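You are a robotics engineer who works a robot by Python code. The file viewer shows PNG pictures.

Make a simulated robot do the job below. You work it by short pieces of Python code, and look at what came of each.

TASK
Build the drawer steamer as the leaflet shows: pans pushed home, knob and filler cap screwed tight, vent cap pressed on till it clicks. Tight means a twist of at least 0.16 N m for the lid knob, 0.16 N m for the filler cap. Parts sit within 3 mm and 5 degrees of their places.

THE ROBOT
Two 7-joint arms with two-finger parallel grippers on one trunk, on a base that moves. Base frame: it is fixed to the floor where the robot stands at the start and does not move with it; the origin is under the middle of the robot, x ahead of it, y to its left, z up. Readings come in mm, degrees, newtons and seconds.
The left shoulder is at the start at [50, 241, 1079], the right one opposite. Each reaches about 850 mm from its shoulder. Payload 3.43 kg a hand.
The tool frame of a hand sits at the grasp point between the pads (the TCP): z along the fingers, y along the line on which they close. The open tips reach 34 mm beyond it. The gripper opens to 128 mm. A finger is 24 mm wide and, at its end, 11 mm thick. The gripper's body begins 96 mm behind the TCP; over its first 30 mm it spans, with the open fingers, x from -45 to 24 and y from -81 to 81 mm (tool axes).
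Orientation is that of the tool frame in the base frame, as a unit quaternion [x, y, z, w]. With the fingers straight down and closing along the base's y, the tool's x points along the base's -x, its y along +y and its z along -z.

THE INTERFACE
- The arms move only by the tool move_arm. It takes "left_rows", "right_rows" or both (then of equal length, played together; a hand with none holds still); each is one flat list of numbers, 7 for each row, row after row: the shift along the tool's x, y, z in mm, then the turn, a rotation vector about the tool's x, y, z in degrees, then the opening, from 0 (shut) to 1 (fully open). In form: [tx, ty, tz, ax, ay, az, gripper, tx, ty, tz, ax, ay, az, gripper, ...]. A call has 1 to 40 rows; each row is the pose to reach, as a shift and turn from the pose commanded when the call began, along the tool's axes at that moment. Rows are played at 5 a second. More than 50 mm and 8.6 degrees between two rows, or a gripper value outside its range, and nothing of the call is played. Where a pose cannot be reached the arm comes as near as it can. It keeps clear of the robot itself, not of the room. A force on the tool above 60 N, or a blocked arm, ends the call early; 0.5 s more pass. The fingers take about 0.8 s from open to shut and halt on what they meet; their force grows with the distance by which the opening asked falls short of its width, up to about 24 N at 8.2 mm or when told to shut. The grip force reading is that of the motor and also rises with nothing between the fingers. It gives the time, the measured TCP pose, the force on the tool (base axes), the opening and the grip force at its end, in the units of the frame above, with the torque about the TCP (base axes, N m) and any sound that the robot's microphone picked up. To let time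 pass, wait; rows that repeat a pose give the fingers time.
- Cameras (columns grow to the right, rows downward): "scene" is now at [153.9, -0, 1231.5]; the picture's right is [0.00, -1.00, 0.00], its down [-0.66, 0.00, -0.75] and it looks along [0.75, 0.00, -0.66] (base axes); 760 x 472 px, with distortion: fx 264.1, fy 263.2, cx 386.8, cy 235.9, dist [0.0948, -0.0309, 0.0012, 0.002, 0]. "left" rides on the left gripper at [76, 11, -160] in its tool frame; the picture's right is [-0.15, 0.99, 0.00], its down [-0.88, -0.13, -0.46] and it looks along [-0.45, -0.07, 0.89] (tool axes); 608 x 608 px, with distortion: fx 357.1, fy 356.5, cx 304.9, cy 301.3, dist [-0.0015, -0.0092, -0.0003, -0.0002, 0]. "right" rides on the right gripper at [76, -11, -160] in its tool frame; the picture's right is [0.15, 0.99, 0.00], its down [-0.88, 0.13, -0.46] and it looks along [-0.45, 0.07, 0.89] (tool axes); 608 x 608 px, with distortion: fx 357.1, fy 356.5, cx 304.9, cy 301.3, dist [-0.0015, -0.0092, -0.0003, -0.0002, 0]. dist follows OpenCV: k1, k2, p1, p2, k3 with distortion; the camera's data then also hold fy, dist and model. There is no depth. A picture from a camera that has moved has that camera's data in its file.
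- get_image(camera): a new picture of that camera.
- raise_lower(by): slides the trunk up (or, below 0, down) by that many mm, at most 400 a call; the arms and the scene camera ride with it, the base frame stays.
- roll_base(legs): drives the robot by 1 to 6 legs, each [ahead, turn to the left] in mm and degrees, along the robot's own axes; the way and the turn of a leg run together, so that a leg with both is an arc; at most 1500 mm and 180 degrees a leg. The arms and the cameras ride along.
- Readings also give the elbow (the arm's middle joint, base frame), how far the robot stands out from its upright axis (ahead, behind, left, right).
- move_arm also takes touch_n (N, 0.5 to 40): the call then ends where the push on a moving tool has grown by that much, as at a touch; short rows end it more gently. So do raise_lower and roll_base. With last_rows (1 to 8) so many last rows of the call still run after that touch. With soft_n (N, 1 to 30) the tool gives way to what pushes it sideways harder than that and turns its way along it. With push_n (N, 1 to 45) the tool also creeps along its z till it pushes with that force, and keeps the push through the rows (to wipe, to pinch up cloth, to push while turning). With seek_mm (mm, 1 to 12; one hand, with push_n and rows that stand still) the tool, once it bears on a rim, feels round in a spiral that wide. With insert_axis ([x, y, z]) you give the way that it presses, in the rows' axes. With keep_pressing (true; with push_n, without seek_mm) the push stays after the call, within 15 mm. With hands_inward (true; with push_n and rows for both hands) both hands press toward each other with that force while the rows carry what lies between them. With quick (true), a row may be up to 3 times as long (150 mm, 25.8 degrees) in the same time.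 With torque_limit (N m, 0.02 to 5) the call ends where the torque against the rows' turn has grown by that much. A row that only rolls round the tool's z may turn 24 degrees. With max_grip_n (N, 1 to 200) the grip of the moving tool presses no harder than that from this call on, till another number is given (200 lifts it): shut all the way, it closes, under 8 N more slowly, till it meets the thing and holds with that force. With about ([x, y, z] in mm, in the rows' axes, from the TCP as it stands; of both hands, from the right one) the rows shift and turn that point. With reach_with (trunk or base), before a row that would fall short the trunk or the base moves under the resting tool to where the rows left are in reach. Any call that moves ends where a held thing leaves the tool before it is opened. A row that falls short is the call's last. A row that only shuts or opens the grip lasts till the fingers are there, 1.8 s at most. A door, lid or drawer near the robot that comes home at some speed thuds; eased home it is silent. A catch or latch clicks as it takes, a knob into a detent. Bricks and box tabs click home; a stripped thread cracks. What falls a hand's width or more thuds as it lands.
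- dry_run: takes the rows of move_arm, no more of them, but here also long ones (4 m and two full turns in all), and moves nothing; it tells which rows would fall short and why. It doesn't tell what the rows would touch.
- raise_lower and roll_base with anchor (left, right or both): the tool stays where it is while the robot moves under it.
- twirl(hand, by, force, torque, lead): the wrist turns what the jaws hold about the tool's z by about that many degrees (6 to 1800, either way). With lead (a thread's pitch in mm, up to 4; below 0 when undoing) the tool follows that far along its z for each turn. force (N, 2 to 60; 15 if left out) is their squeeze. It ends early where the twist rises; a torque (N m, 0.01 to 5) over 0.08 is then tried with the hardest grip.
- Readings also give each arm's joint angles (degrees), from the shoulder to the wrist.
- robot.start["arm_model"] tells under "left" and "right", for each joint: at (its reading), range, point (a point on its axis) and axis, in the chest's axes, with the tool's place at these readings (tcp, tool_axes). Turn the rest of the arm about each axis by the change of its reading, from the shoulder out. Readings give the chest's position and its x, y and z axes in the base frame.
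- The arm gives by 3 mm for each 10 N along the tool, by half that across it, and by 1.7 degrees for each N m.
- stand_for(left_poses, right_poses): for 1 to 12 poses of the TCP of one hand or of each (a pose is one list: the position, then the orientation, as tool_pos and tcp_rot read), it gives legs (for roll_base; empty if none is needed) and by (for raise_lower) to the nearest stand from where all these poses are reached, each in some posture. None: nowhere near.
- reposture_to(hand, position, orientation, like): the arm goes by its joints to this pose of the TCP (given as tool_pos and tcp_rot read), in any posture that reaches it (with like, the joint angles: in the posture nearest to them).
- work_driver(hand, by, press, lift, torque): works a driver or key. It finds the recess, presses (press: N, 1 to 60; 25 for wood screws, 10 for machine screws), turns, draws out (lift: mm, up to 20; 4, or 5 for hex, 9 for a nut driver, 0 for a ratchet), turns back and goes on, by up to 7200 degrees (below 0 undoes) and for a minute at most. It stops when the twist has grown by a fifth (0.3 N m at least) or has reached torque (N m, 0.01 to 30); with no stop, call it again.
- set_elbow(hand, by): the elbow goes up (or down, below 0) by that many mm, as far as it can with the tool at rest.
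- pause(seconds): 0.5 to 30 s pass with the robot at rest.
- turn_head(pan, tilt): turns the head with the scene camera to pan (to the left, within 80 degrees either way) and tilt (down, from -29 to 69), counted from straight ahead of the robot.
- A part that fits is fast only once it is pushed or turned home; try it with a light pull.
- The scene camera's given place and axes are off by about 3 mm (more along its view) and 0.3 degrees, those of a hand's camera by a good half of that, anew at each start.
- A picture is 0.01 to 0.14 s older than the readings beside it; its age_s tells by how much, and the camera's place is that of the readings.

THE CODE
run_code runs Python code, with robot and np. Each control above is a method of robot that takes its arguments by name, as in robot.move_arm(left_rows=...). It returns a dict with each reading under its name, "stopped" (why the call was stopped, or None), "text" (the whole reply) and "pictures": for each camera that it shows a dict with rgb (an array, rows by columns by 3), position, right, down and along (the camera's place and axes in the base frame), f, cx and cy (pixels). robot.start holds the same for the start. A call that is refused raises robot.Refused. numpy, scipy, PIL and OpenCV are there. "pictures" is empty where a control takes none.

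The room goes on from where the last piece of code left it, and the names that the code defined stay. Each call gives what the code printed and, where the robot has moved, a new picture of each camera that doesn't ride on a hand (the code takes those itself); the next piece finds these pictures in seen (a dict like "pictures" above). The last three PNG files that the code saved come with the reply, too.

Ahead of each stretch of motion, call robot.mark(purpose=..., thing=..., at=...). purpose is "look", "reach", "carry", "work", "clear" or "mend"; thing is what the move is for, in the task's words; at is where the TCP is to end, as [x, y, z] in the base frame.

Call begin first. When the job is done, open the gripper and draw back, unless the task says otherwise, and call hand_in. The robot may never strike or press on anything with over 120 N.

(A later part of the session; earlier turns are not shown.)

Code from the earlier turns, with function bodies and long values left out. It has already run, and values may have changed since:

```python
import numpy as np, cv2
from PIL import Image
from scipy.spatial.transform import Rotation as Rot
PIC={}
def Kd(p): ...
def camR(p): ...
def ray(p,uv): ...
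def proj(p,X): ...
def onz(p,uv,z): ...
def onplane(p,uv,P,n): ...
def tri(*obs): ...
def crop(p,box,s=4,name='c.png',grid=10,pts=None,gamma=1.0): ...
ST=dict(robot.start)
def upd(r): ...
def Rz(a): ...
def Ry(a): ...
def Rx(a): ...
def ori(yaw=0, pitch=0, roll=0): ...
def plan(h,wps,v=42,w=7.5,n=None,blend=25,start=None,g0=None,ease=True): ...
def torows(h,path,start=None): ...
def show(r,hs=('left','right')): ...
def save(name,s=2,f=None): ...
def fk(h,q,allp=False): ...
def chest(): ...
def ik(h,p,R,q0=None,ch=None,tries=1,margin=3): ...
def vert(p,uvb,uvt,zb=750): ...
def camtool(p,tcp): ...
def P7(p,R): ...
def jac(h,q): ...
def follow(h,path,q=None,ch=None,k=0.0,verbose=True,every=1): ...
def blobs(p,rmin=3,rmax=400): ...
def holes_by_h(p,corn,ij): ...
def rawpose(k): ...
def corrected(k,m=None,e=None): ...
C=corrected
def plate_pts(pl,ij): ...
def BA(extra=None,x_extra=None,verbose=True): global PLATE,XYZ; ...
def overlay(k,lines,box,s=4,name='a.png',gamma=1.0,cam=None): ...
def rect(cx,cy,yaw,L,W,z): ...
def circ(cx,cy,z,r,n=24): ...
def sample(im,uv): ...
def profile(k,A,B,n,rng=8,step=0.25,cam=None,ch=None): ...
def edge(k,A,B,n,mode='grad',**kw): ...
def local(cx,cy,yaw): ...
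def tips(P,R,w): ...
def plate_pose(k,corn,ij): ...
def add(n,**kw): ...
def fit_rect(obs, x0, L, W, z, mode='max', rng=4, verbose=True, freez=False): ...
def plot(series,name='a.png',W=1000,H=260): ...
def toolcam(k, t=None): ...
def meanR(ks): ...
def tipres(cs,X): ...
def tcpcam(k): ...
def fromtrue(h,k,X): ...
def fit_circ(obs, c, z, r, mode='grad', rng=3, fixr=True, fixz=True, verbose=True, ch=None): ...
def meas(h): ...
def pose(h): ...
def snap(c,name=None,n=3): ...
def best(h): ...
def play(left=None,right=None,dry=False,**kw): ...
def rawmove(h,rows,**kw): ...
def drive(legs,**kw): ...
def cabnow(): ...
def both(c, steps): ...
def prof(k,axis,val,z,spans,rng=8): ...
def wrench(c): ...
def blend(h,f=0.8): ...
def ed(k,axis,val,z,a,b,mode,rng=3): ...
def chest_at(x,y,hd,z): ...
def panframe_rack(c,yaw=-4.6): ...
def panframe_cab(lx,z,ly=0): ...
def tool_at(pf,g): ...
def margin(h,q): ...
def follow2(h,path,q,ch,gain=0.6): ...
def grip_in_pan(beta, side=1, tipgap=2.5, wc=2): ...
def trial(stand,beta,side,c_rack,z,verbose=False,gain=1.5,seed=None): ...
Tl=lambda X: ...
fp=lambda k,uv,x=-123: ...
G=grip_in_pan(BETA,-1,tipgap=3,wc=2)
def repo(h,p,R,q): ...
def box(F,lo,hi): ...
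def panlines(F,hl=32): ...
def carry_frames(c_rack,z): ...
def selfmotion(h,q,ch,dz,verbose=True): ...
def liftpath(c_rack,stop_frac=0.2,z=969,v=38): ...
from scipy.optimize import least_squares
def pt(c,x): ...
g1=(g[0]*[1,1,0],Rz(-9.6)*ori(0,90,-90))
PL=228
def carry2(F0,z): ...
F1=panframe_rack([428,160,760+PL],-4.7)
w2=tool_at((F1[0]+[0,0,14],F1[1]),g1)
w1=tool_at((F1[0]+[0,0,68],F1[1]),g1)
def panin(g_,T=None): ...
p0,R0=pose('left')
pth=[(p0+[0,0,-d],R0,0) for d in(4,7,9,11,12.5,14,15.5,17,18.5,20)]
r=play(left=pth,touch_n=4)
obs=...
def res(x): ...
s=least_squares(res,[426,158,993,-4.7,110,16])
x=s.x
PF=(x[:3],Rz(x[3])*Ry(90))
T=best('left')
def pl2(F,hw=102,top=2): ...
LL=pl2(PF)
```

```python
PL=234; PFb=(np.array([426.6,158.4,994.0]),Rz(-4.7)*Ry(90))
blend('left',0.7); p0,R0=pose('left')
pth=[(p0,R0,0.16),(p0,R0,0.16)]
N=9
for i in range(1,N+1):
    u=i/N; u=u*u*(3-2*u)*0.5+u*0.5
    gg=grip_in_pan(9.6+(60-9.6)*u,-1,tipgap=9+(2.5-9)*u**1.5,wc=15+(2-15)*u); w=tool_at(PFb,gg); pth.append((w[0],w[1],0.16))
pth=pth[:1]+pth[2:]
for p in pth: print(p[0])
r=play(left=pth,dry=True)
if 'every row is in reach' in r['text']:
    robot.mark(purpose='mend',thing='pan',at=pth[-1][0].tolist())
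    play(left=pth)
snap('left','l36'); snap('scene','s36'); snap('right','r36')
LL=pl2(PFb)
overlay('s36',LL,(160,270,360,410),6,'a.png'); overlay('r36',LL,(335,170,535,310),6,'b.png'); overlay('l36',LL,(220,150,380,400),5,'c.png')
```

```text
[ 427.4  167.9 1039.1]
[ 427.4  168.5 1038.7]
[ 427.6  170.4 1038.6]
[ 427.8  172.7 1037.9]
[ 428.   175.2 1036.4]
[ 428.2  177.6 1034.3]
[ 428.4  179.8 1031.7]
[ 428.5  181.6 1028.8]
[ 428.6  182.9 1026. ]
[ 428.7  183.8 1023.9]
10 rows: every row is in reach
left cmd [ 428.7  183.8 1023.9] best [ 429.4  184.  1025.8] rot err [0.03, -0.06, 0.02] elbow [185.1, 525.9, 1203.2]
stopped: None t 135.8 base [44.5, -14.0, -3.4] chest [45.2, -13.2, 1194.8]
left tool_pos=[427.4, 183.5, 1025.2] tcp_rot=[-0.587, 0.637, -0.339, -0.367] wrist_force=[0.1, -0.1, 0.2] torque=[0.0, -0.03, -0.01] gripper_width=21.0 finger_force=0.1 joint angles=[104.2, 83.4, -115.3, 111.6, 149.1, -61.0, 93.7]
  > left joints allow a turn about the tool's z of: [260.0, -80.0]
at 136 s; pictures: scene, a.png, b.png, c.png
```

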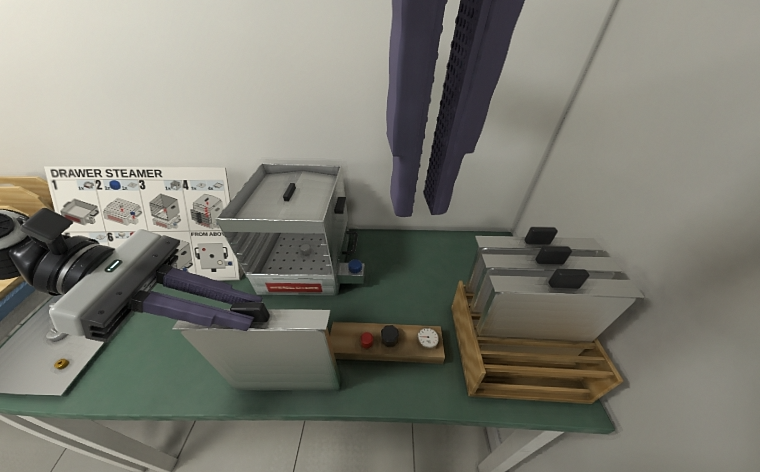

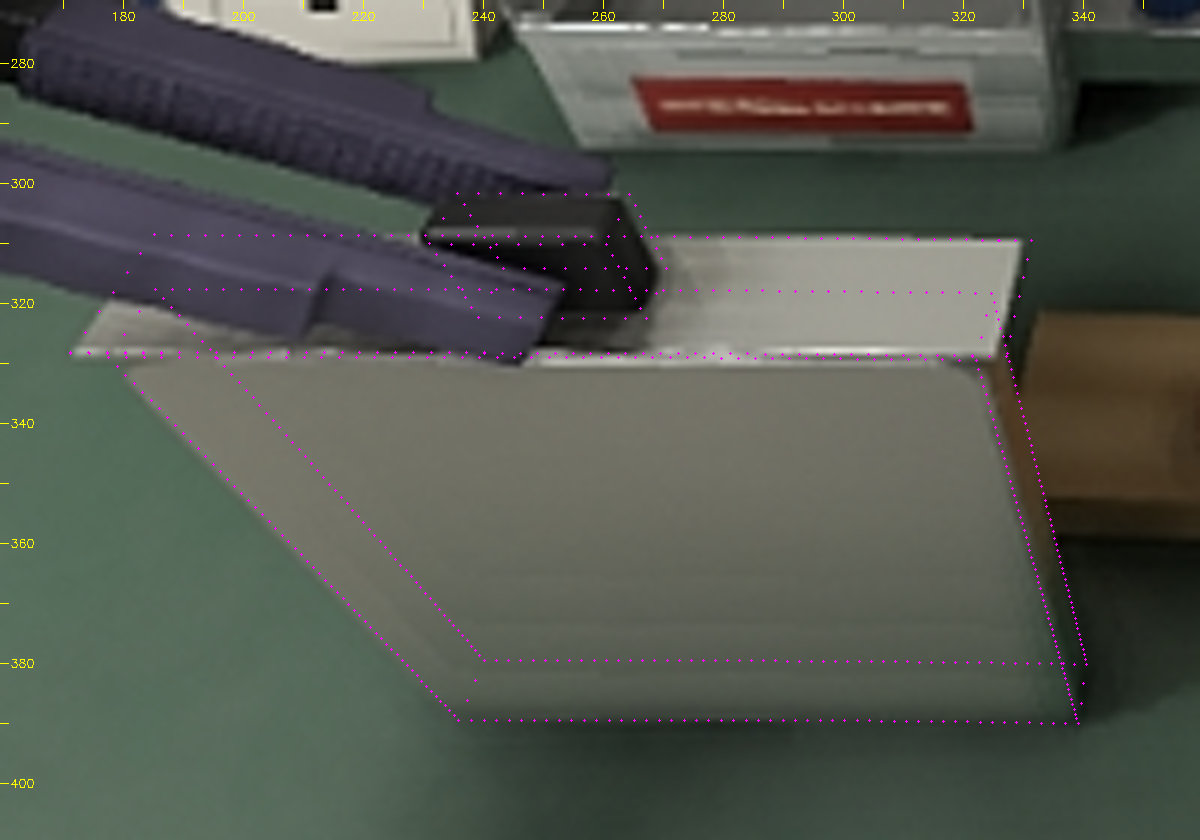

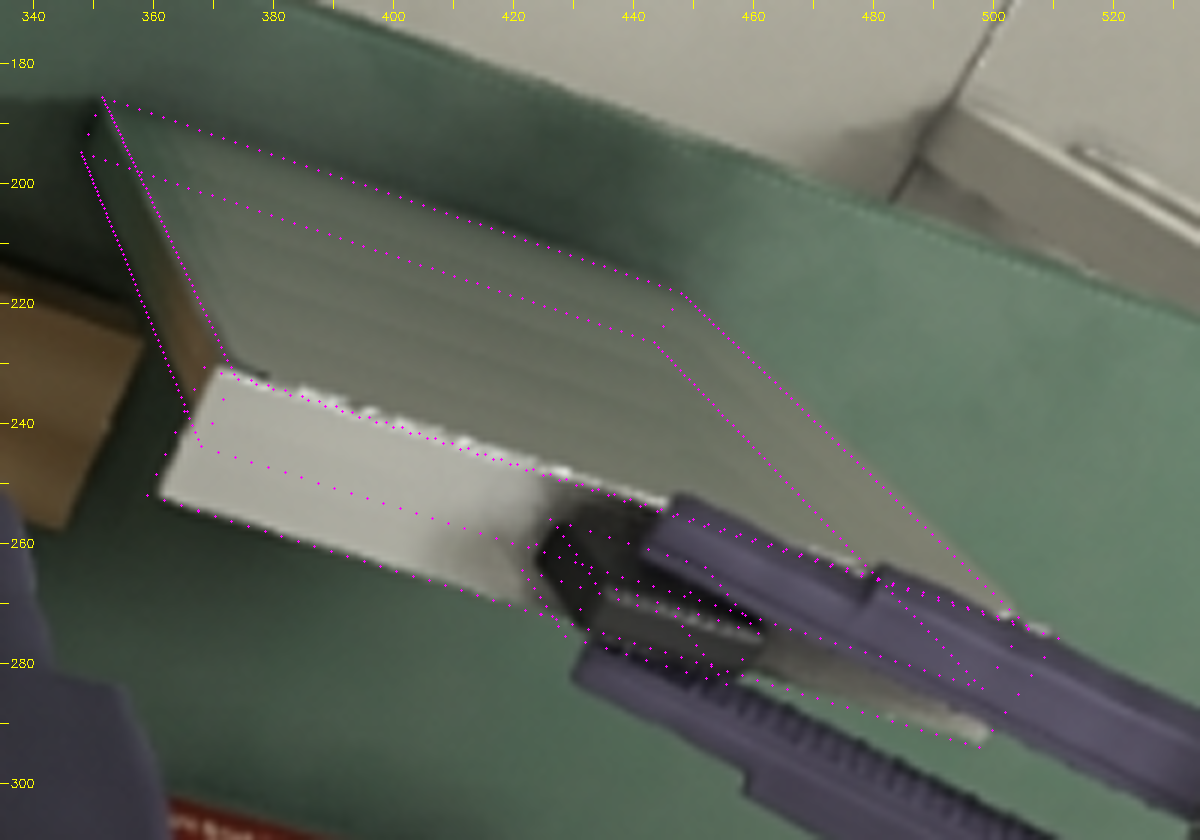

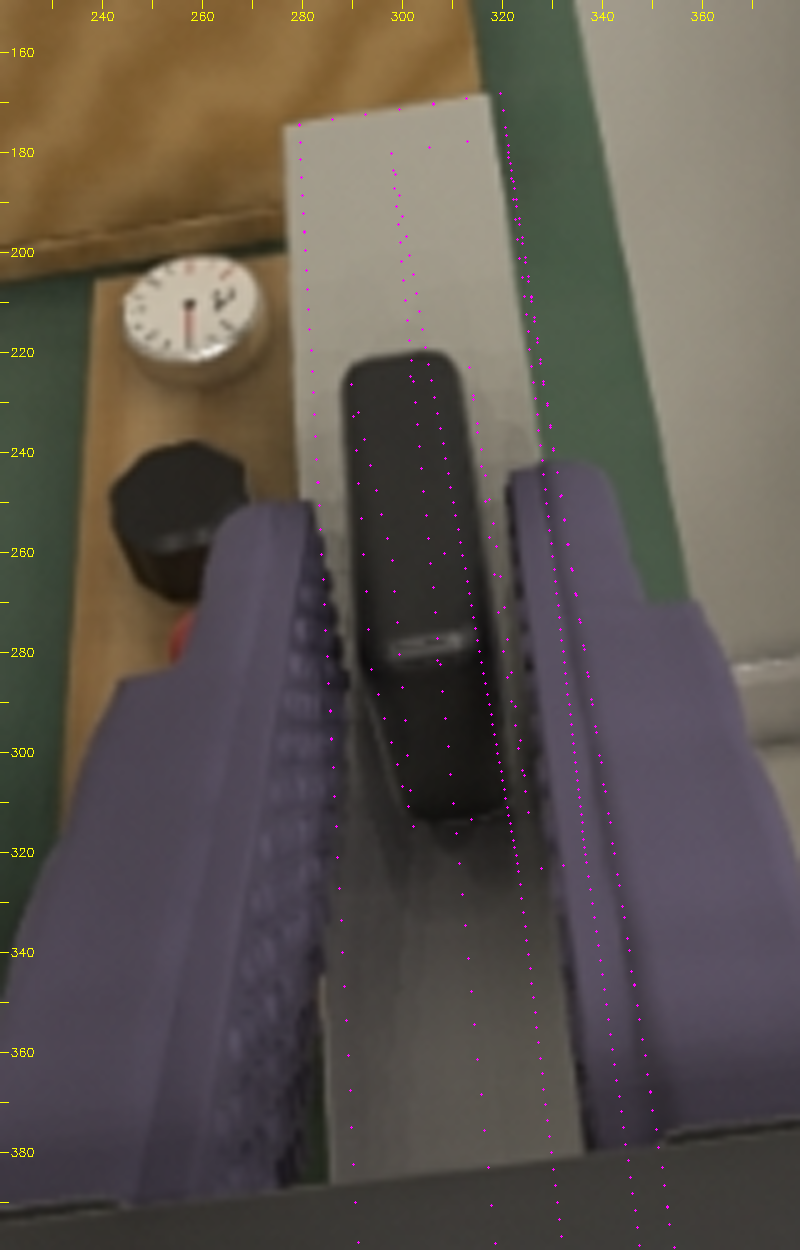

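```python
p0,R0=pose('left'); p1=p0+[0,0.5,-1.5]
play(left=[(p1,R0,0.16)]); 
r=play(left=[(p1,R0,0)])
snap('left','l37')
robot.mark(purpose='carry',thing='pan',at=[352,238,969])
play(left=[(p1+[0,0,8],R0,0),(p1+[0,0,22],R0,0),(p1+[0,0,28],R0,0)])
q,mg=selfmotion('left',ST['left_joint angles'],chest(),1010-ST['left_elbow'][2]); print(q,mg)
snap('left','l38'); side_=np.hstack([PIC['l37']['rgb'][150:400,220:380],PIC['l38']['rgb'][150:400,220:380]]); Image.fromarray(cv2.resize(side_,None,fx=4,fy=4,interpolation=cv2.INTER_CUBIC)).save('a.png')
```

```text
left cmd [ 428.7  184.3 1022.4] best [ 428.2  183.3 1024.3] rot err [0.08, -0.08, -0.03] elbow [182.9, 527.0, 1198.6]
stopped: None t 136.9 base [44.6, -14.0, -3.4] chest [45.2, -13.2, 1194.8]
left tool_pos=[427.8, 184.0, 1023.8] tcp_rot=[-0.587, 0.638, -0.339, -0.367] wrist_force=[0.0, 0.2, 1.3] torque=[-0.01, -0.02, -0.01] gripper_width=21.0 finger_force=0.2 joint angles=[104.2, 83.5, -115.3, 111.8, 148.9, -61.0, 93.8]
  > left joints allow a turn about the tool's z of: [260.0, -80.0]
left cmd [ 428.7  184.3 1022.4] best [ 428.2  183.2 1024.4] rot err [0.08, -0.08, -0.03] elbow [182.9, 527.0, 1198.6]
stopped: None t 137.7 base [44.6, -14.0, -3.4] chest [45.3, -13.2, 1194.8]
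left tool_pos=[427.8, 183.9, 1023.8] tcp_rot=[-0.587, 0.638, -0.339, -0.367] wrist_force=[-0.4, -0.6, -1.4] torque=[0.04, -0.02, 0.02] gripper_width=13.7 finger_force=23.7 joint angles=[104.2, 83.5, -115.3, 111.8, 148.9, -61.0, 93.8]
  > left joints allow a turn about the tool's z of: [260.0, -80.0]
left cmd [ 428.7  184.3 1050.4] best [ 428.9  185.6 1050.9] rot err [0.04, -0.09, 0.15] elbow [179.2, 524.9, 1202.7]
stopped: None t 138.8 base [44.6, -14.0, -3.4] chest [45.4, -13.1, 1194.8]
left tool_pos=[427.8, 185.1, 1051.9] tcp_rot=[-0.587, 0.636, -0.34, -0.366] wrist_force=[0.8, 0.5, -3.7] torque=[0.04, 0.0, 0.01] gripper_width=13.7 finger_force=23.6 joint angles=[106.5, 84.3, -112.4, 112.3, 148.7, -63.8, 98.2]
  > left joints allow a turn about the tool's z of: [270.0, -70.0]
      [ 105.   84. -111.  112.  149.  -64.   98.] 0
      [ 83.  85. -88. 112. 146. -65. 100.] -11
      [ 62.  84. -65. 112. 144. -66. 102.] -22
      [ 40.  82. -41. 112. 141. -68. 105.] -37
      [ 22.  76. -18. 112. 134. -73. 111.] -71
      [ 15.  61.  -1. 112. 122. -86. 121.] -143
[ 16.2  47.9   7.4 112.3 113.9 -97.4 127.1] [64.9 62.3 36.1 31.7 15.5 17.6 44.9]
at 139 s; pictures: scene, a.png
```

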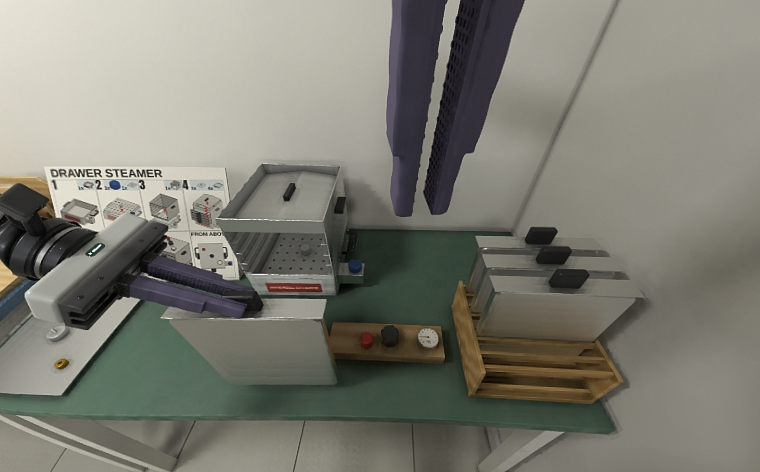

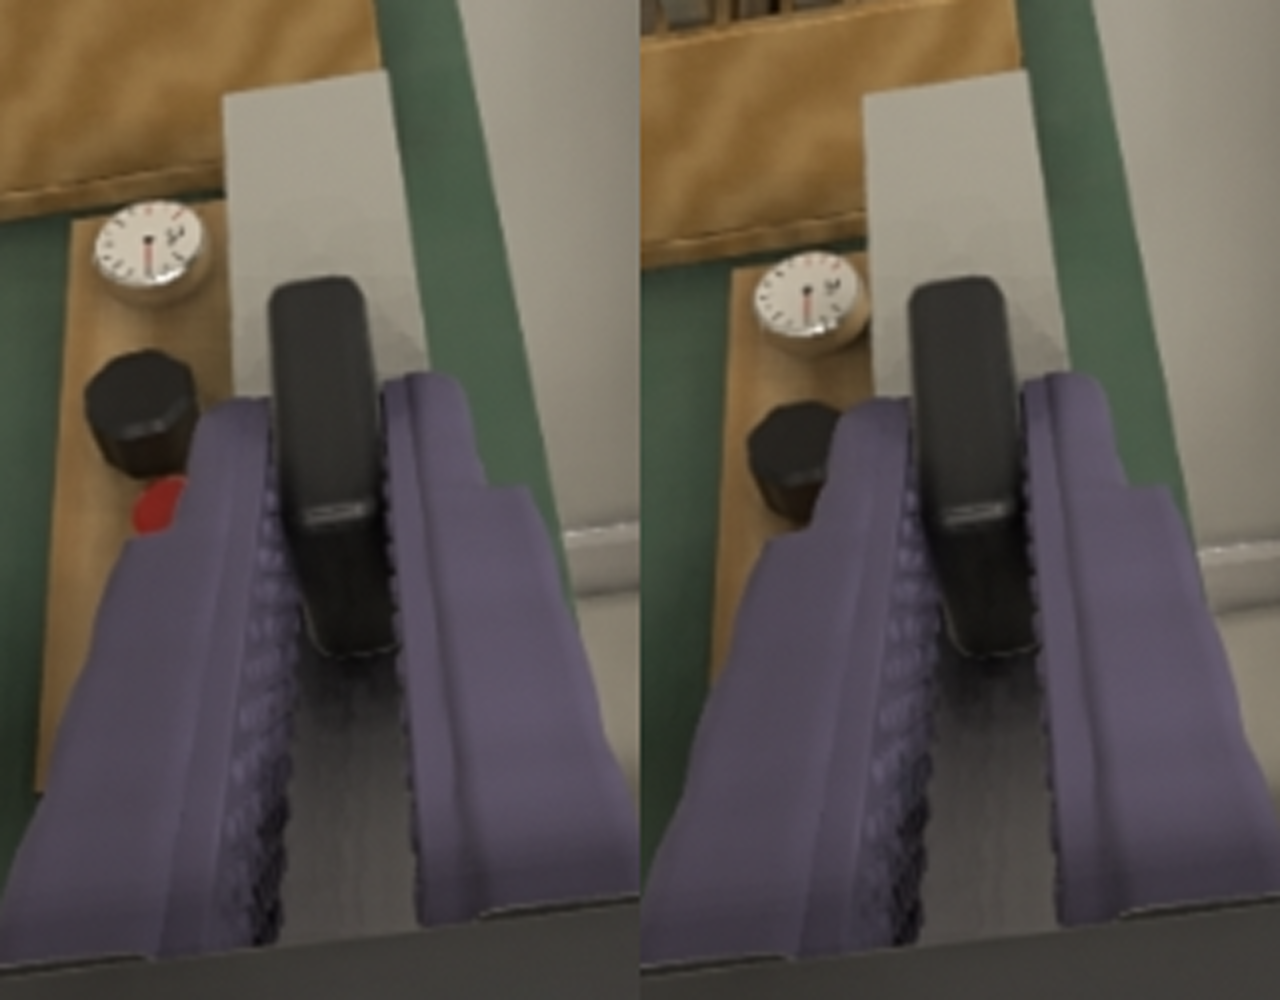

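```python
r=upd(robot.set_elbow(hand='left',by=-190)); show(r,['left']); print(ST['left_elbow'],best('left')[0])
G=(np.array([-29.5,24.3,0]),G[1])
def carry2(F0,z):
    pre=panframe_cab(-123-PL-14,z)
    return [F0,(np.array([(F0[0][0]+pre[0][0])/2+8,(F0[0][1]+pre[0][1])/2,1005]),Rz(-4.8)*Ry(48)),pre,panframe_cab(-125,z)]
W=[tool_at(f,G) for f in carry2(panin(G),969)]
pth=plan('left',[(w[0],w[1],0) for w in W[1:]],v=35,w=6); r=play(left=pth,dry=True)
```

```text
stopped: None t 142.1 base [44.5, -14.0, -3.4] chest [45.6, -13.0, 1194.8]
left tool_pos=[427.8, 185.2, 1051.8] tcp_rot=[-0.587, 0.636, -0.34, -0.367] wrist_force=[0.5, -0.1, -2.7] torque=[0.09, -0.06, 0.03] gripper_width=13.7 finger_force=24.0 joint angles=[14.8, 57.0, 2.1, 112.3, 119.8, -88.9, 122.9]
  > left hand out of reach, approached as far as the arm can: row 1
[188.9, 477.0, 1036.8] [ 429.   185.5 1052. ]
24 rows: every row is in reach
at 142 s; pictures: scene
```

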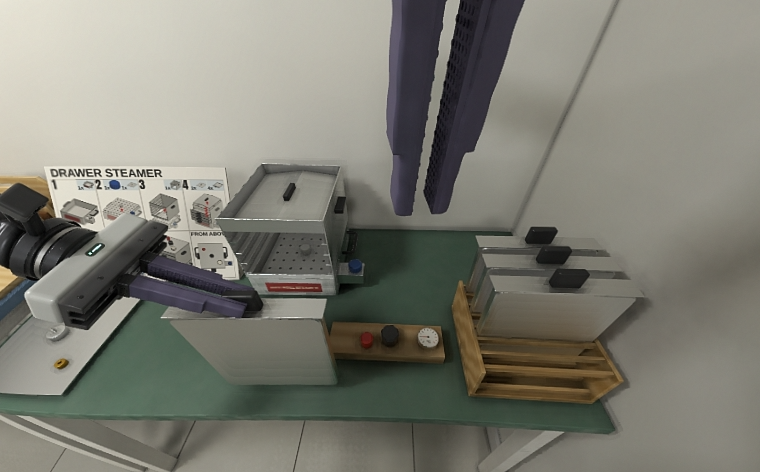

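```python
pre=panframe_cab(-123-PL-14,969); W[2]=tool_at((pre[0],pre[1]*Ry(-1.0)),G)
pth=plan('left',[(w[0],w[1],0) for w in W[1:3]],v=35,w=6); r=play(left=pth,dry=True)
if 'every row is in reach' in r['text']: play(left=pth)
snap('left','l39'); snap('scene','s39'); snap('right','r39')
PF=panin(G); print(PF[0],(PF[1]*pre[1].inv()).as_rotvec(degrees=True)); LL=pl2(PF)
overlay('s39',LL,(60,150,380,390),4,'a.png'); overlay('r39',LL,(330,150,608,420),4,'b.png'); overlay('l39',LL,(0,0,608,420),2,'c.png')
```

```text
17 rows: every row is in reach
left cmd [363.2 236.5 968.5] best [362.7 236.9 970.1] rot err [0.15, 0.56, 0.0] elbow [10.4, 297.6, 910.7]
stopped: None t 146.0 base [44.6, -14.0, -3.4] chest [44.8, -13.1, 1196.1]
left tool_pos=[361.9, 236.5, 968.1] tcp_rot=[0.151, -0.69, 0.691, -0.157] wrist_force=[0.0, 0.5, -3.3] torque=[0.1, 0.45, 0.0] gripper_width=13.7 finger_force=23.6 joint angles=[-23.0, 9.9, 43.8, 116.4, 114.7, -94.5, 14.0]
  > left joints allow a turn about the tool's z of: [160.0, -200.0]
[390.1 210.2 970.2] [ 0.1 -0.4  0. ]
at 146 s; pictures: scene, a.png, b.png, c.png
```

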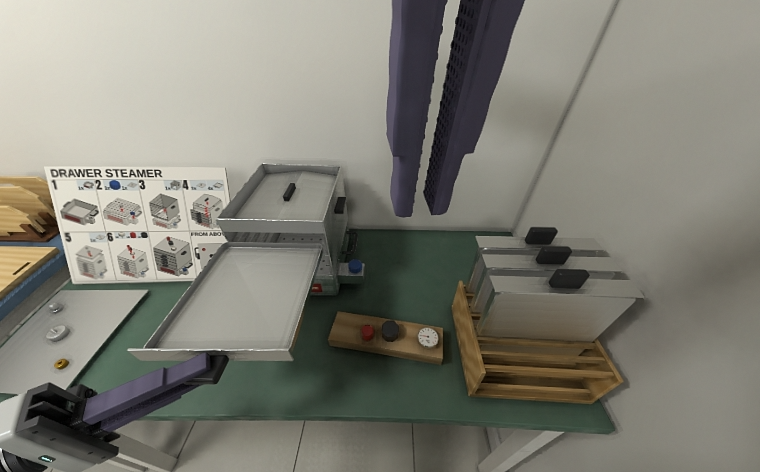

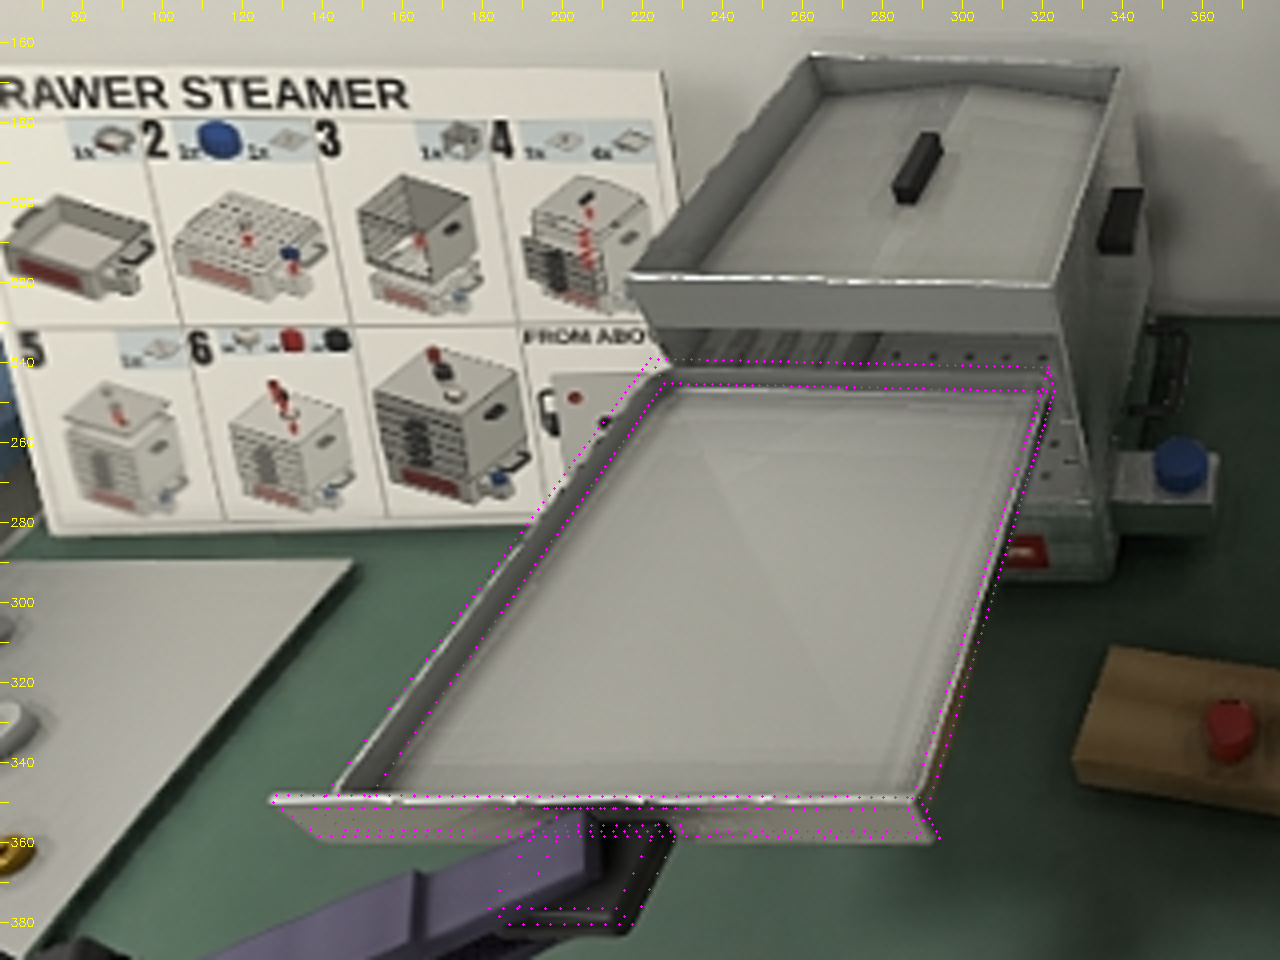

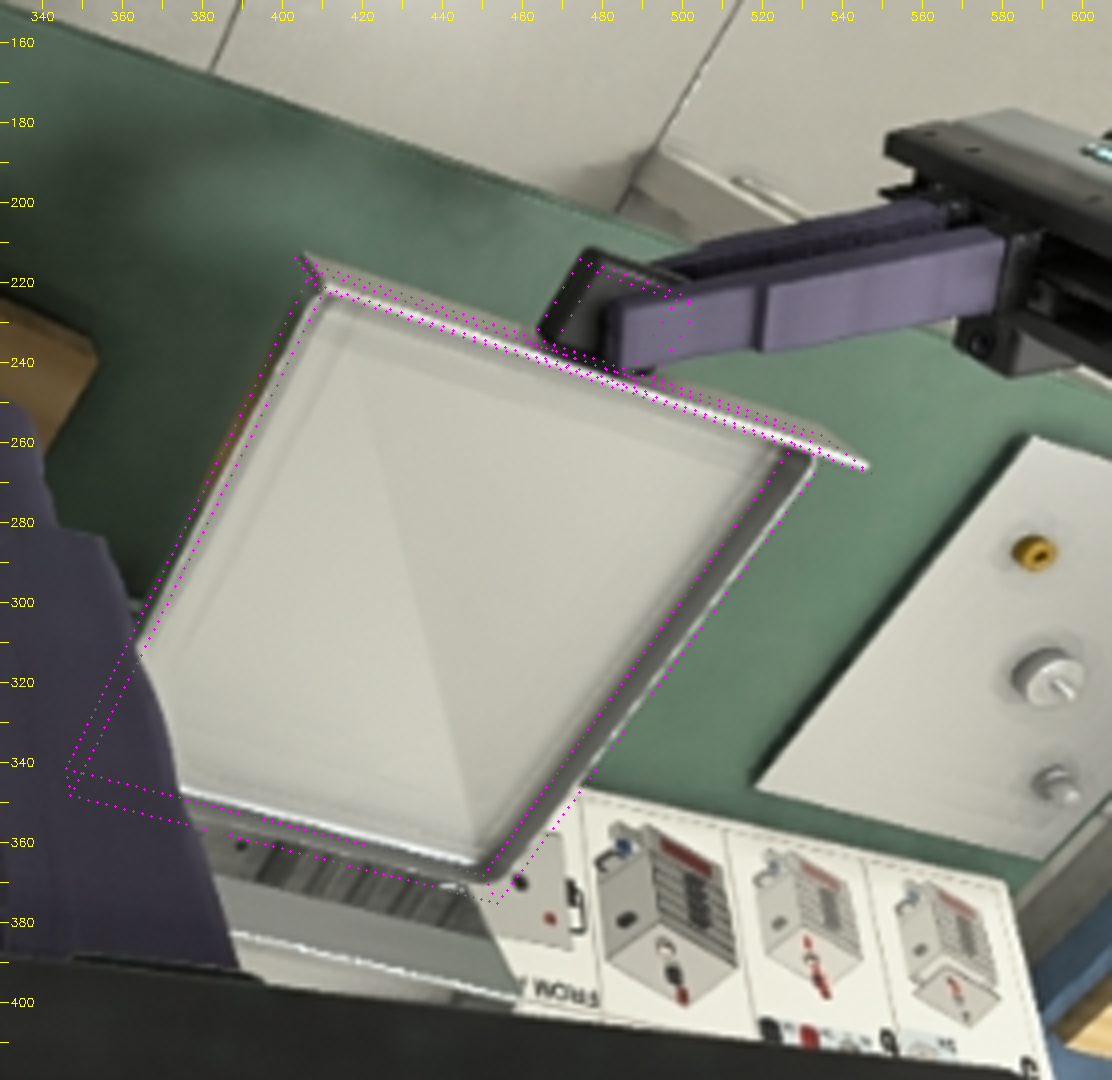

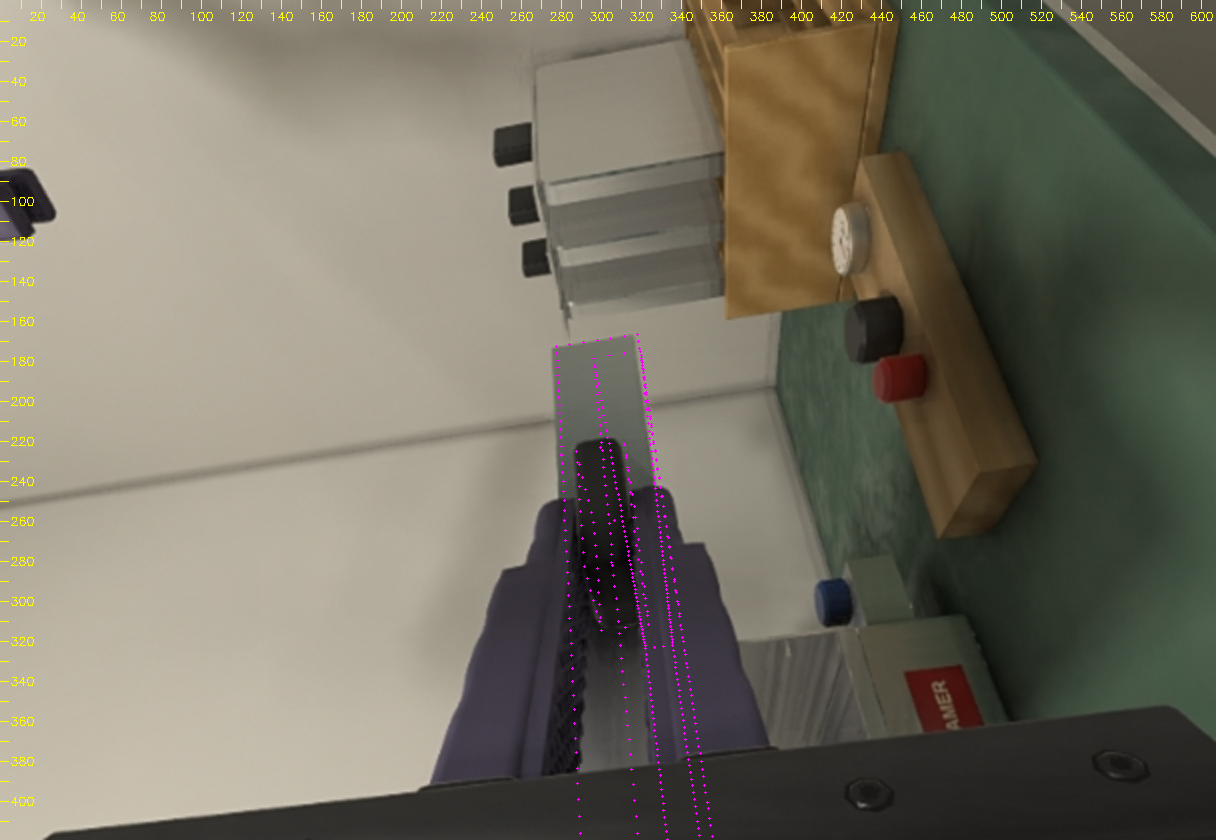

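```python
crop('s39',(200,215,340,275),9,'a.png'); crop('r39',(400,330,490,400),12,'b.png'); crop('s39',(320,300,460,375),9,'c.png')
```

```text
at 146 s; pictures: a.png, b.png, c.png
```

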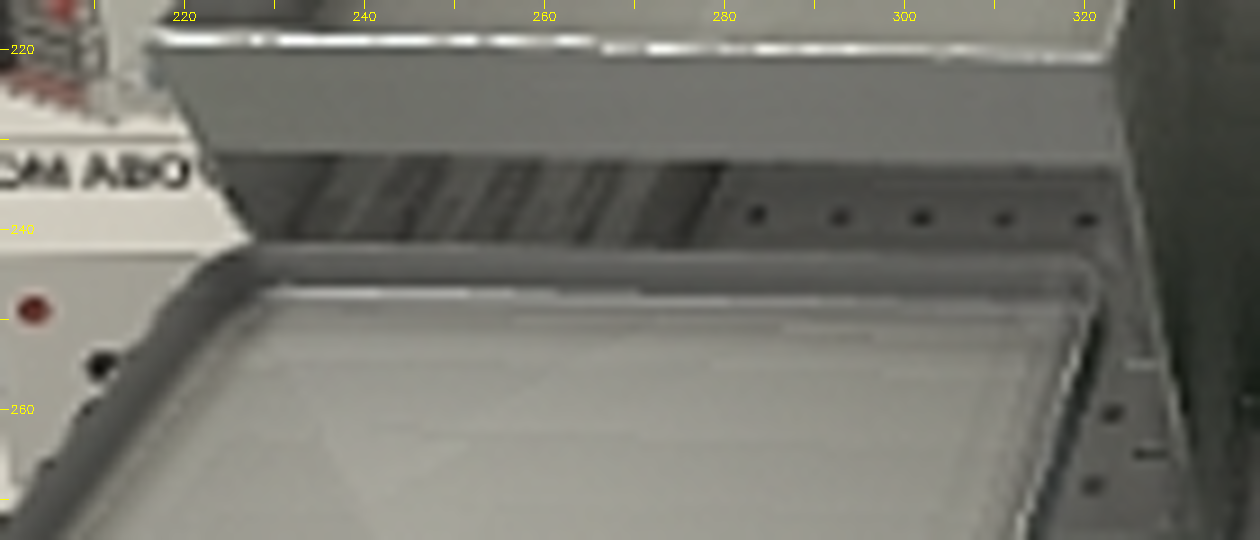

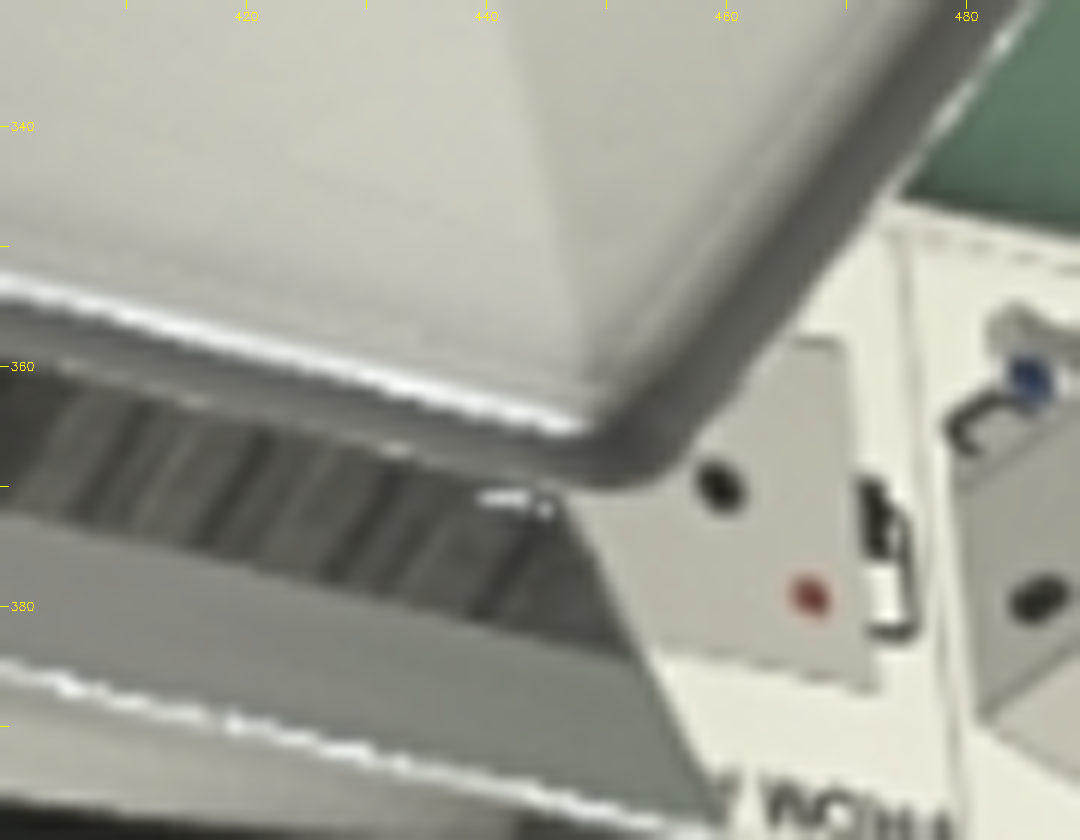

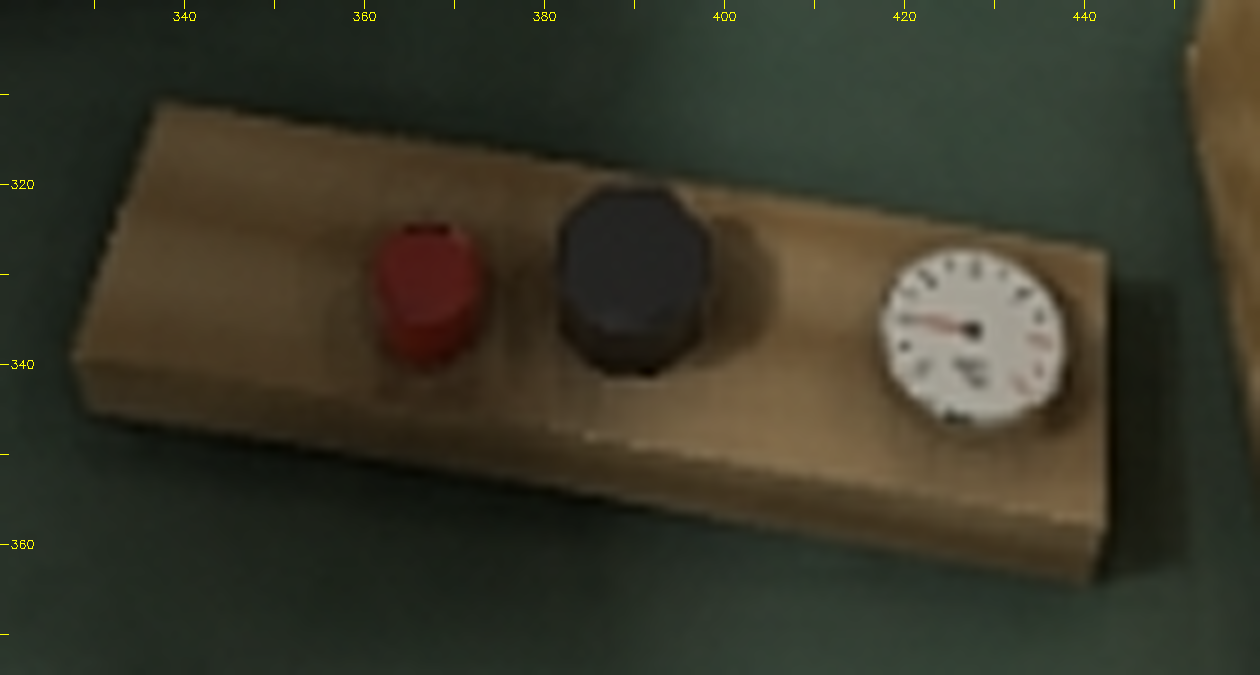

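```python
def ldist(cam,A,B,uv):
    t=np.linspace(-0.1,1.1,40)[:,None]; U=proj(cam,A+t*(B-A)); i=int(np.clip(np.argmin(np.linalg.norm(U-uv,axis=1)),1,38)); d=U[i+1]-U[i-1]; d/=np.linalg.norm(d); e=np.array(uv)-U[i]; return d[0]*e[1]-d[1]*e[0]
crop('s39',(115,330,305,385),7,'a.png'); crop('r39',(390,200,560,300),7,'b.png')
Fc=panframe_cab(0,0)
CAB=[Fc[0]+Fc[1].apply(np.array(l,float)) for l in ([[-123,108,1015.7],[-123,-108,1015.7]],[[-123,108,982],[-123,-108,982]],[[-123,108,1015.7],[-123,108,830]],[[-123,-108,1015.7],[-123,-108,830]],[[-123,108,1015.7],[123,108,1015.7]],[[-123,-108,1015.7],[123,-108,1015.7]])]
for z in(845,879,913,947):
    for s_ in(1,-1): CAB.append(Fc[0]+Fc[1].apply(np.array([[-121,105*s_,z],[-121,93*s_,z]],float)))
overlay('s39',CAB,(200,200,340,280),9,'c.png')
```

```text
at 146 s; pictures: a.png, b.png, c.png
```

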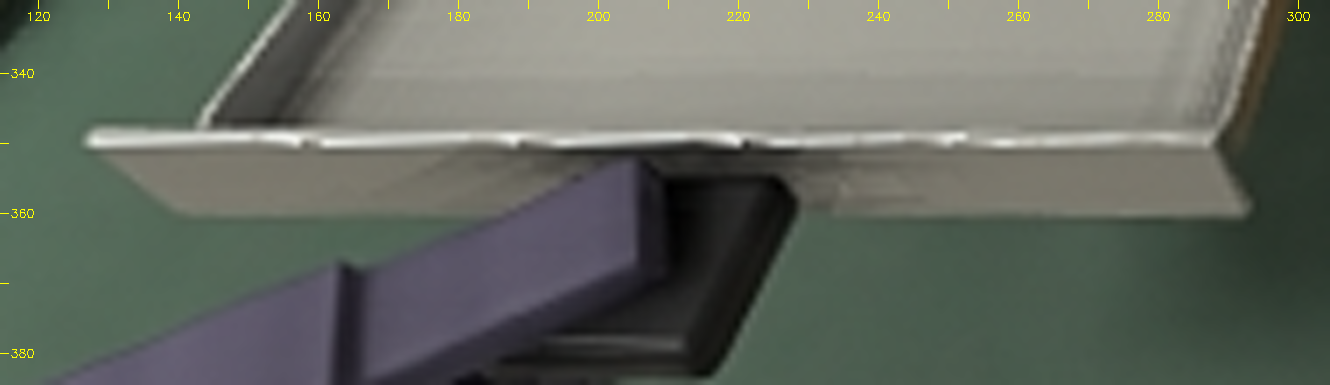

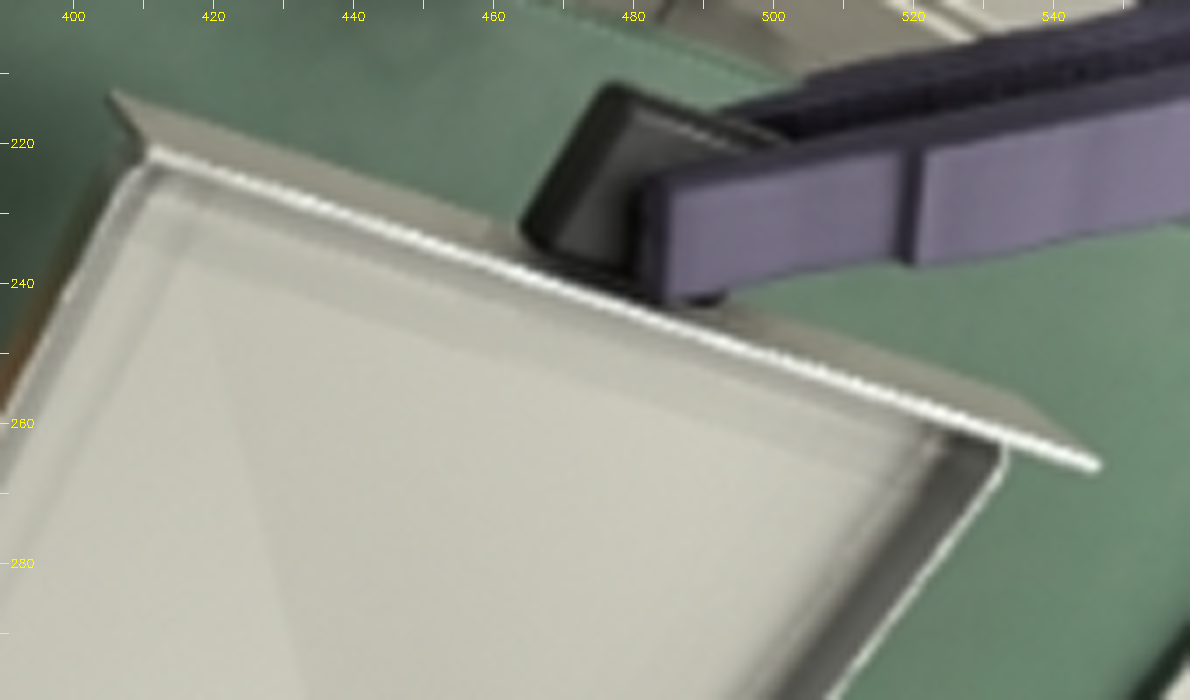

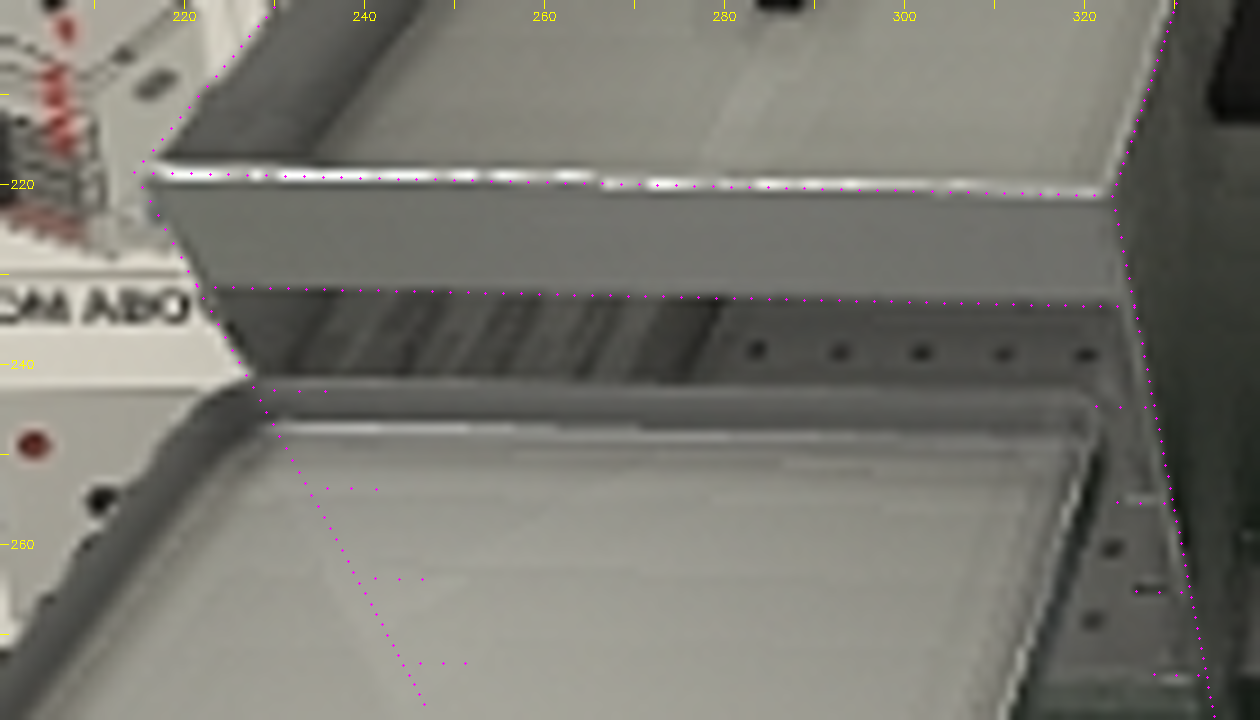

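```python
def fitpan(pts,lns,F0,free=True,dims=(102,2,109.5),pri=(3,1.5)):
    def unpack(x): return (F0[0]+x[:3],Rot.from_rotvec(x[3:6],degrees=True)*F0[1]),(x[6:9] if free else dims)
    def res(x):
        F,(hw,zt,pw)=unpack(x); T=lambda v:F[0]+F[1].apply(v); r=[]
        for k,c,uv in pts: r+=list(proj(CAMS[k],T([0,c[0]*pw,c[1]*15.9]))-uv)
        for k,n,uv in lns:
            A,B={'far':([PL,90,zt],[PL,-90,zt]),'L':([10,hw,zt],[PL,hw,zt]),'Lm':([10,hw-.7,zt],[PL,hw-.7,zt]),'Rm':([10,-hw+.7,zt],[PL,-hw+.7,zt]),'Rb':([10,-hw,-15],[PL,-hw,-15]),'Lb':([10,hw,-15],[PL,hw,-15])}[n]
            r.append(ldist(CAMS[k],T(A),T(B),uv))
        r+=list(x[:3]/pri[0]*.5)+list(x[3:6]/pri[1]*.5)
        return np.array(r)
    CAMS={k:C(k) for k in set([p[0] for p in pts+lns])}
    s=least_squares(res,[0]*6+(list(dims) if free else [])); F,d=unpack(s.x); print('res',res(s.x).round(1).tolist(),'dims',np.round(d,1))
    Fc=panframe_cab(0,0); loc=lambda v:Fc[1].inv().apply(F[0]+F[1].apply(v)-Fc[0]).round(1)
    print('plate',loc([0,0,0]),'far L bottom',loc([PL,d[0],-16]),'far R bottom',loc([PL,-d[0],-16]),'rot',(Fc[1].inv()*F[1]).as_rotvec(degrees=True).round(2).tolist()); return F
pts=[('s39',(1,1),(126.3,350.2)),('s39',(-1,1),(288.3,350.2)),('s39',(1,-1),(140,360.4)),('s39',(-1,-1),(293,360.4)),
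     ('r39',(-1,1),(410.5,220.3)),('r39',(1,1),(547,265.5)),('r39',(-1,-1),(404.8,212.3)),('r39',(1,-1),(534,255.8)),('l39',(-1,1),(275.5,173)),('l39',(-1,-1),(316.5,166.5))]
lns=[('s39','far',(232,241.5)),('s39','far',(260,242)),('s39','far',(290,242.6)),('s39','far',(312,243)),('s39','L',(220,245)),('s39','L',(211,255.5)),('s39','L',(200,269.5)),('s39','Lm',(144,345.5)),('s39','Lm',(156,330.5)),
     ('s39','Rm',(320.5,250)),('s39','Rm',(313,272.5)),('s39','Rm',(295,331)),('s39','Rm',(290.3,345)),('s39','Rb',(297.8,331)),('s39','Rb',(293,348)),('s39','Rb',(315,273.5)),('s39','Rb',(322,251)),
     ('r39','far',(405,360.5)),('r39','far',(433,367.4)),('r39','L',(457.3,367)),('r39','L',(474,346.5)),('r39','Lm',(483.3,333)),('r39','Lm',(530,270.5)),('r39','Lm',(509,298)),('r39','Rm',(405,229.5)),('r39','Rm',(391,256.5))]
F=fitpan(pts,lns,PF)
T=best('left'); gg=(F[1].inv().apply(T[0]-F[0]),F[1].inv()*T[1]); print(gg[0],(gg[1]*G[1].inv()).as_rotvec(degrees=True))
```

```text
res [-0.2, -0.3, -0.6, -0.7, -0.0, 0.1, -0.4, -0.4, 0.4, 0.9, -0.2, 0.1, 0.2, 0.9, 0.5, 0.1, 0.3, -0.6, 0.3, -0.9, -0.0, -0.1, -0.0, -0.0, 0.7, -0.3, -0.7, -0.4, 0.3, 0.6, 0.1, 0.3, -0.0, -0.7, -0.3, -0.7, -0.3, 0.0, 0.1, 0.8, -0.4, -0.1, -0.4, 0.1, -0.0, 0.5, -0.4, -0.2, 0.2, 0.1, 0.2, 0.1] dims [102.8  -0.9 106.6]
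plate [-374.    -1.1  971.6] far L bottom [-140.8  103.4  954.7] far R bottom [-139.4 -102.2  953.7] rot [0.28, 0.34, 0.4]
[-26.8  26.   -1.8] [-0.2 -0.8 -0.4]
at 146 s; pictures: none, as the robot has not moved
```

```python
def slide(F,targets,n,**kw):
    """move the held pan from its measured frame F through pan frames; commanded pose changes by the same rigid motion"""
    p0,R0=pose('left'); wps=[]
    for Ft in targets:
        dR=Ft[1]*F[1].inv(); wps.append((Ft[0]+dR.apply(p0-F[0]),dR*R0,0))
    pth=plan('left',wps,n=n,ease=kw.pop('ease',True),blend=5); r=play(left=pth,dry=True)
    if 'every row is in reach' in r['text']: return play(left=pth,**kw)
def pc(lx,z,ly=0,pitch=0): f=panframe_cab(lx,z,ly); return f[0],f[1]*Ry(pitch)
Gm=gg
robot.mark(purpose='work',thing='pan',at=tool_at(pc(-125,964),Gm)[0].tolist())
r=slide(F,[pc(-335,970.5,-0.3,0.2)],4,touch_n=3,ease=False)
snap('left','l40'); snap('scene','s40'); snap('right','r40')
def pl2(F,hw=102.8,top=-1): return box(F,(-32,-20,-6.75),(0,20,6.75))+box(F,(0,-106.6,-15.9),(0.01,106.6,15.9))+box(F,(2,-hw,-15.9),(PL,hw,top))
PF=panin(Gm); Fc=panframe_cab(0,0); print(Fc[1].inv().apply(PF[0]-Fc[0]),(Fc[1].inv()*PF[1]).as_rotvec(degrees=True))
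crop('s40',(190,200,350,290),8,'a.png'); crop('r40',(380,320,490,410),10,'b.png')
```

```text
4 rows: every row is in reach
left cmd [402.3 234.2 967.2] best [400.7 234.7 967.5] rot err [0.18, 0.15, 0.39] elbow [44.3, 302.8, 899.8]
stopped: None t 147.9 base [44.6, -14.0, -3.4] chest [44.8, -14.7, 1195.4]
left tool_pos=[400.3, 233.9, 966.7] tcp_rot=[0.148, -0.687, 0.693, -0.159] wrist_force=[-0.7, 0.2, -4.6] torque=[0.11, 0.47, 0.0] gripper_width=13.7 finger_force=24.2 joint angles=[-16.9, 11.8, 39.9, 112.2, 111.7, -92.5, 14.5]
  > left joints allow a turn about the tool's z of: [190.0, -200.0]
[-336.    -0.1  969.4] [ 0.1 -0.2  0.4]
at 148 s; pictures: scene, a.png, b.png
```

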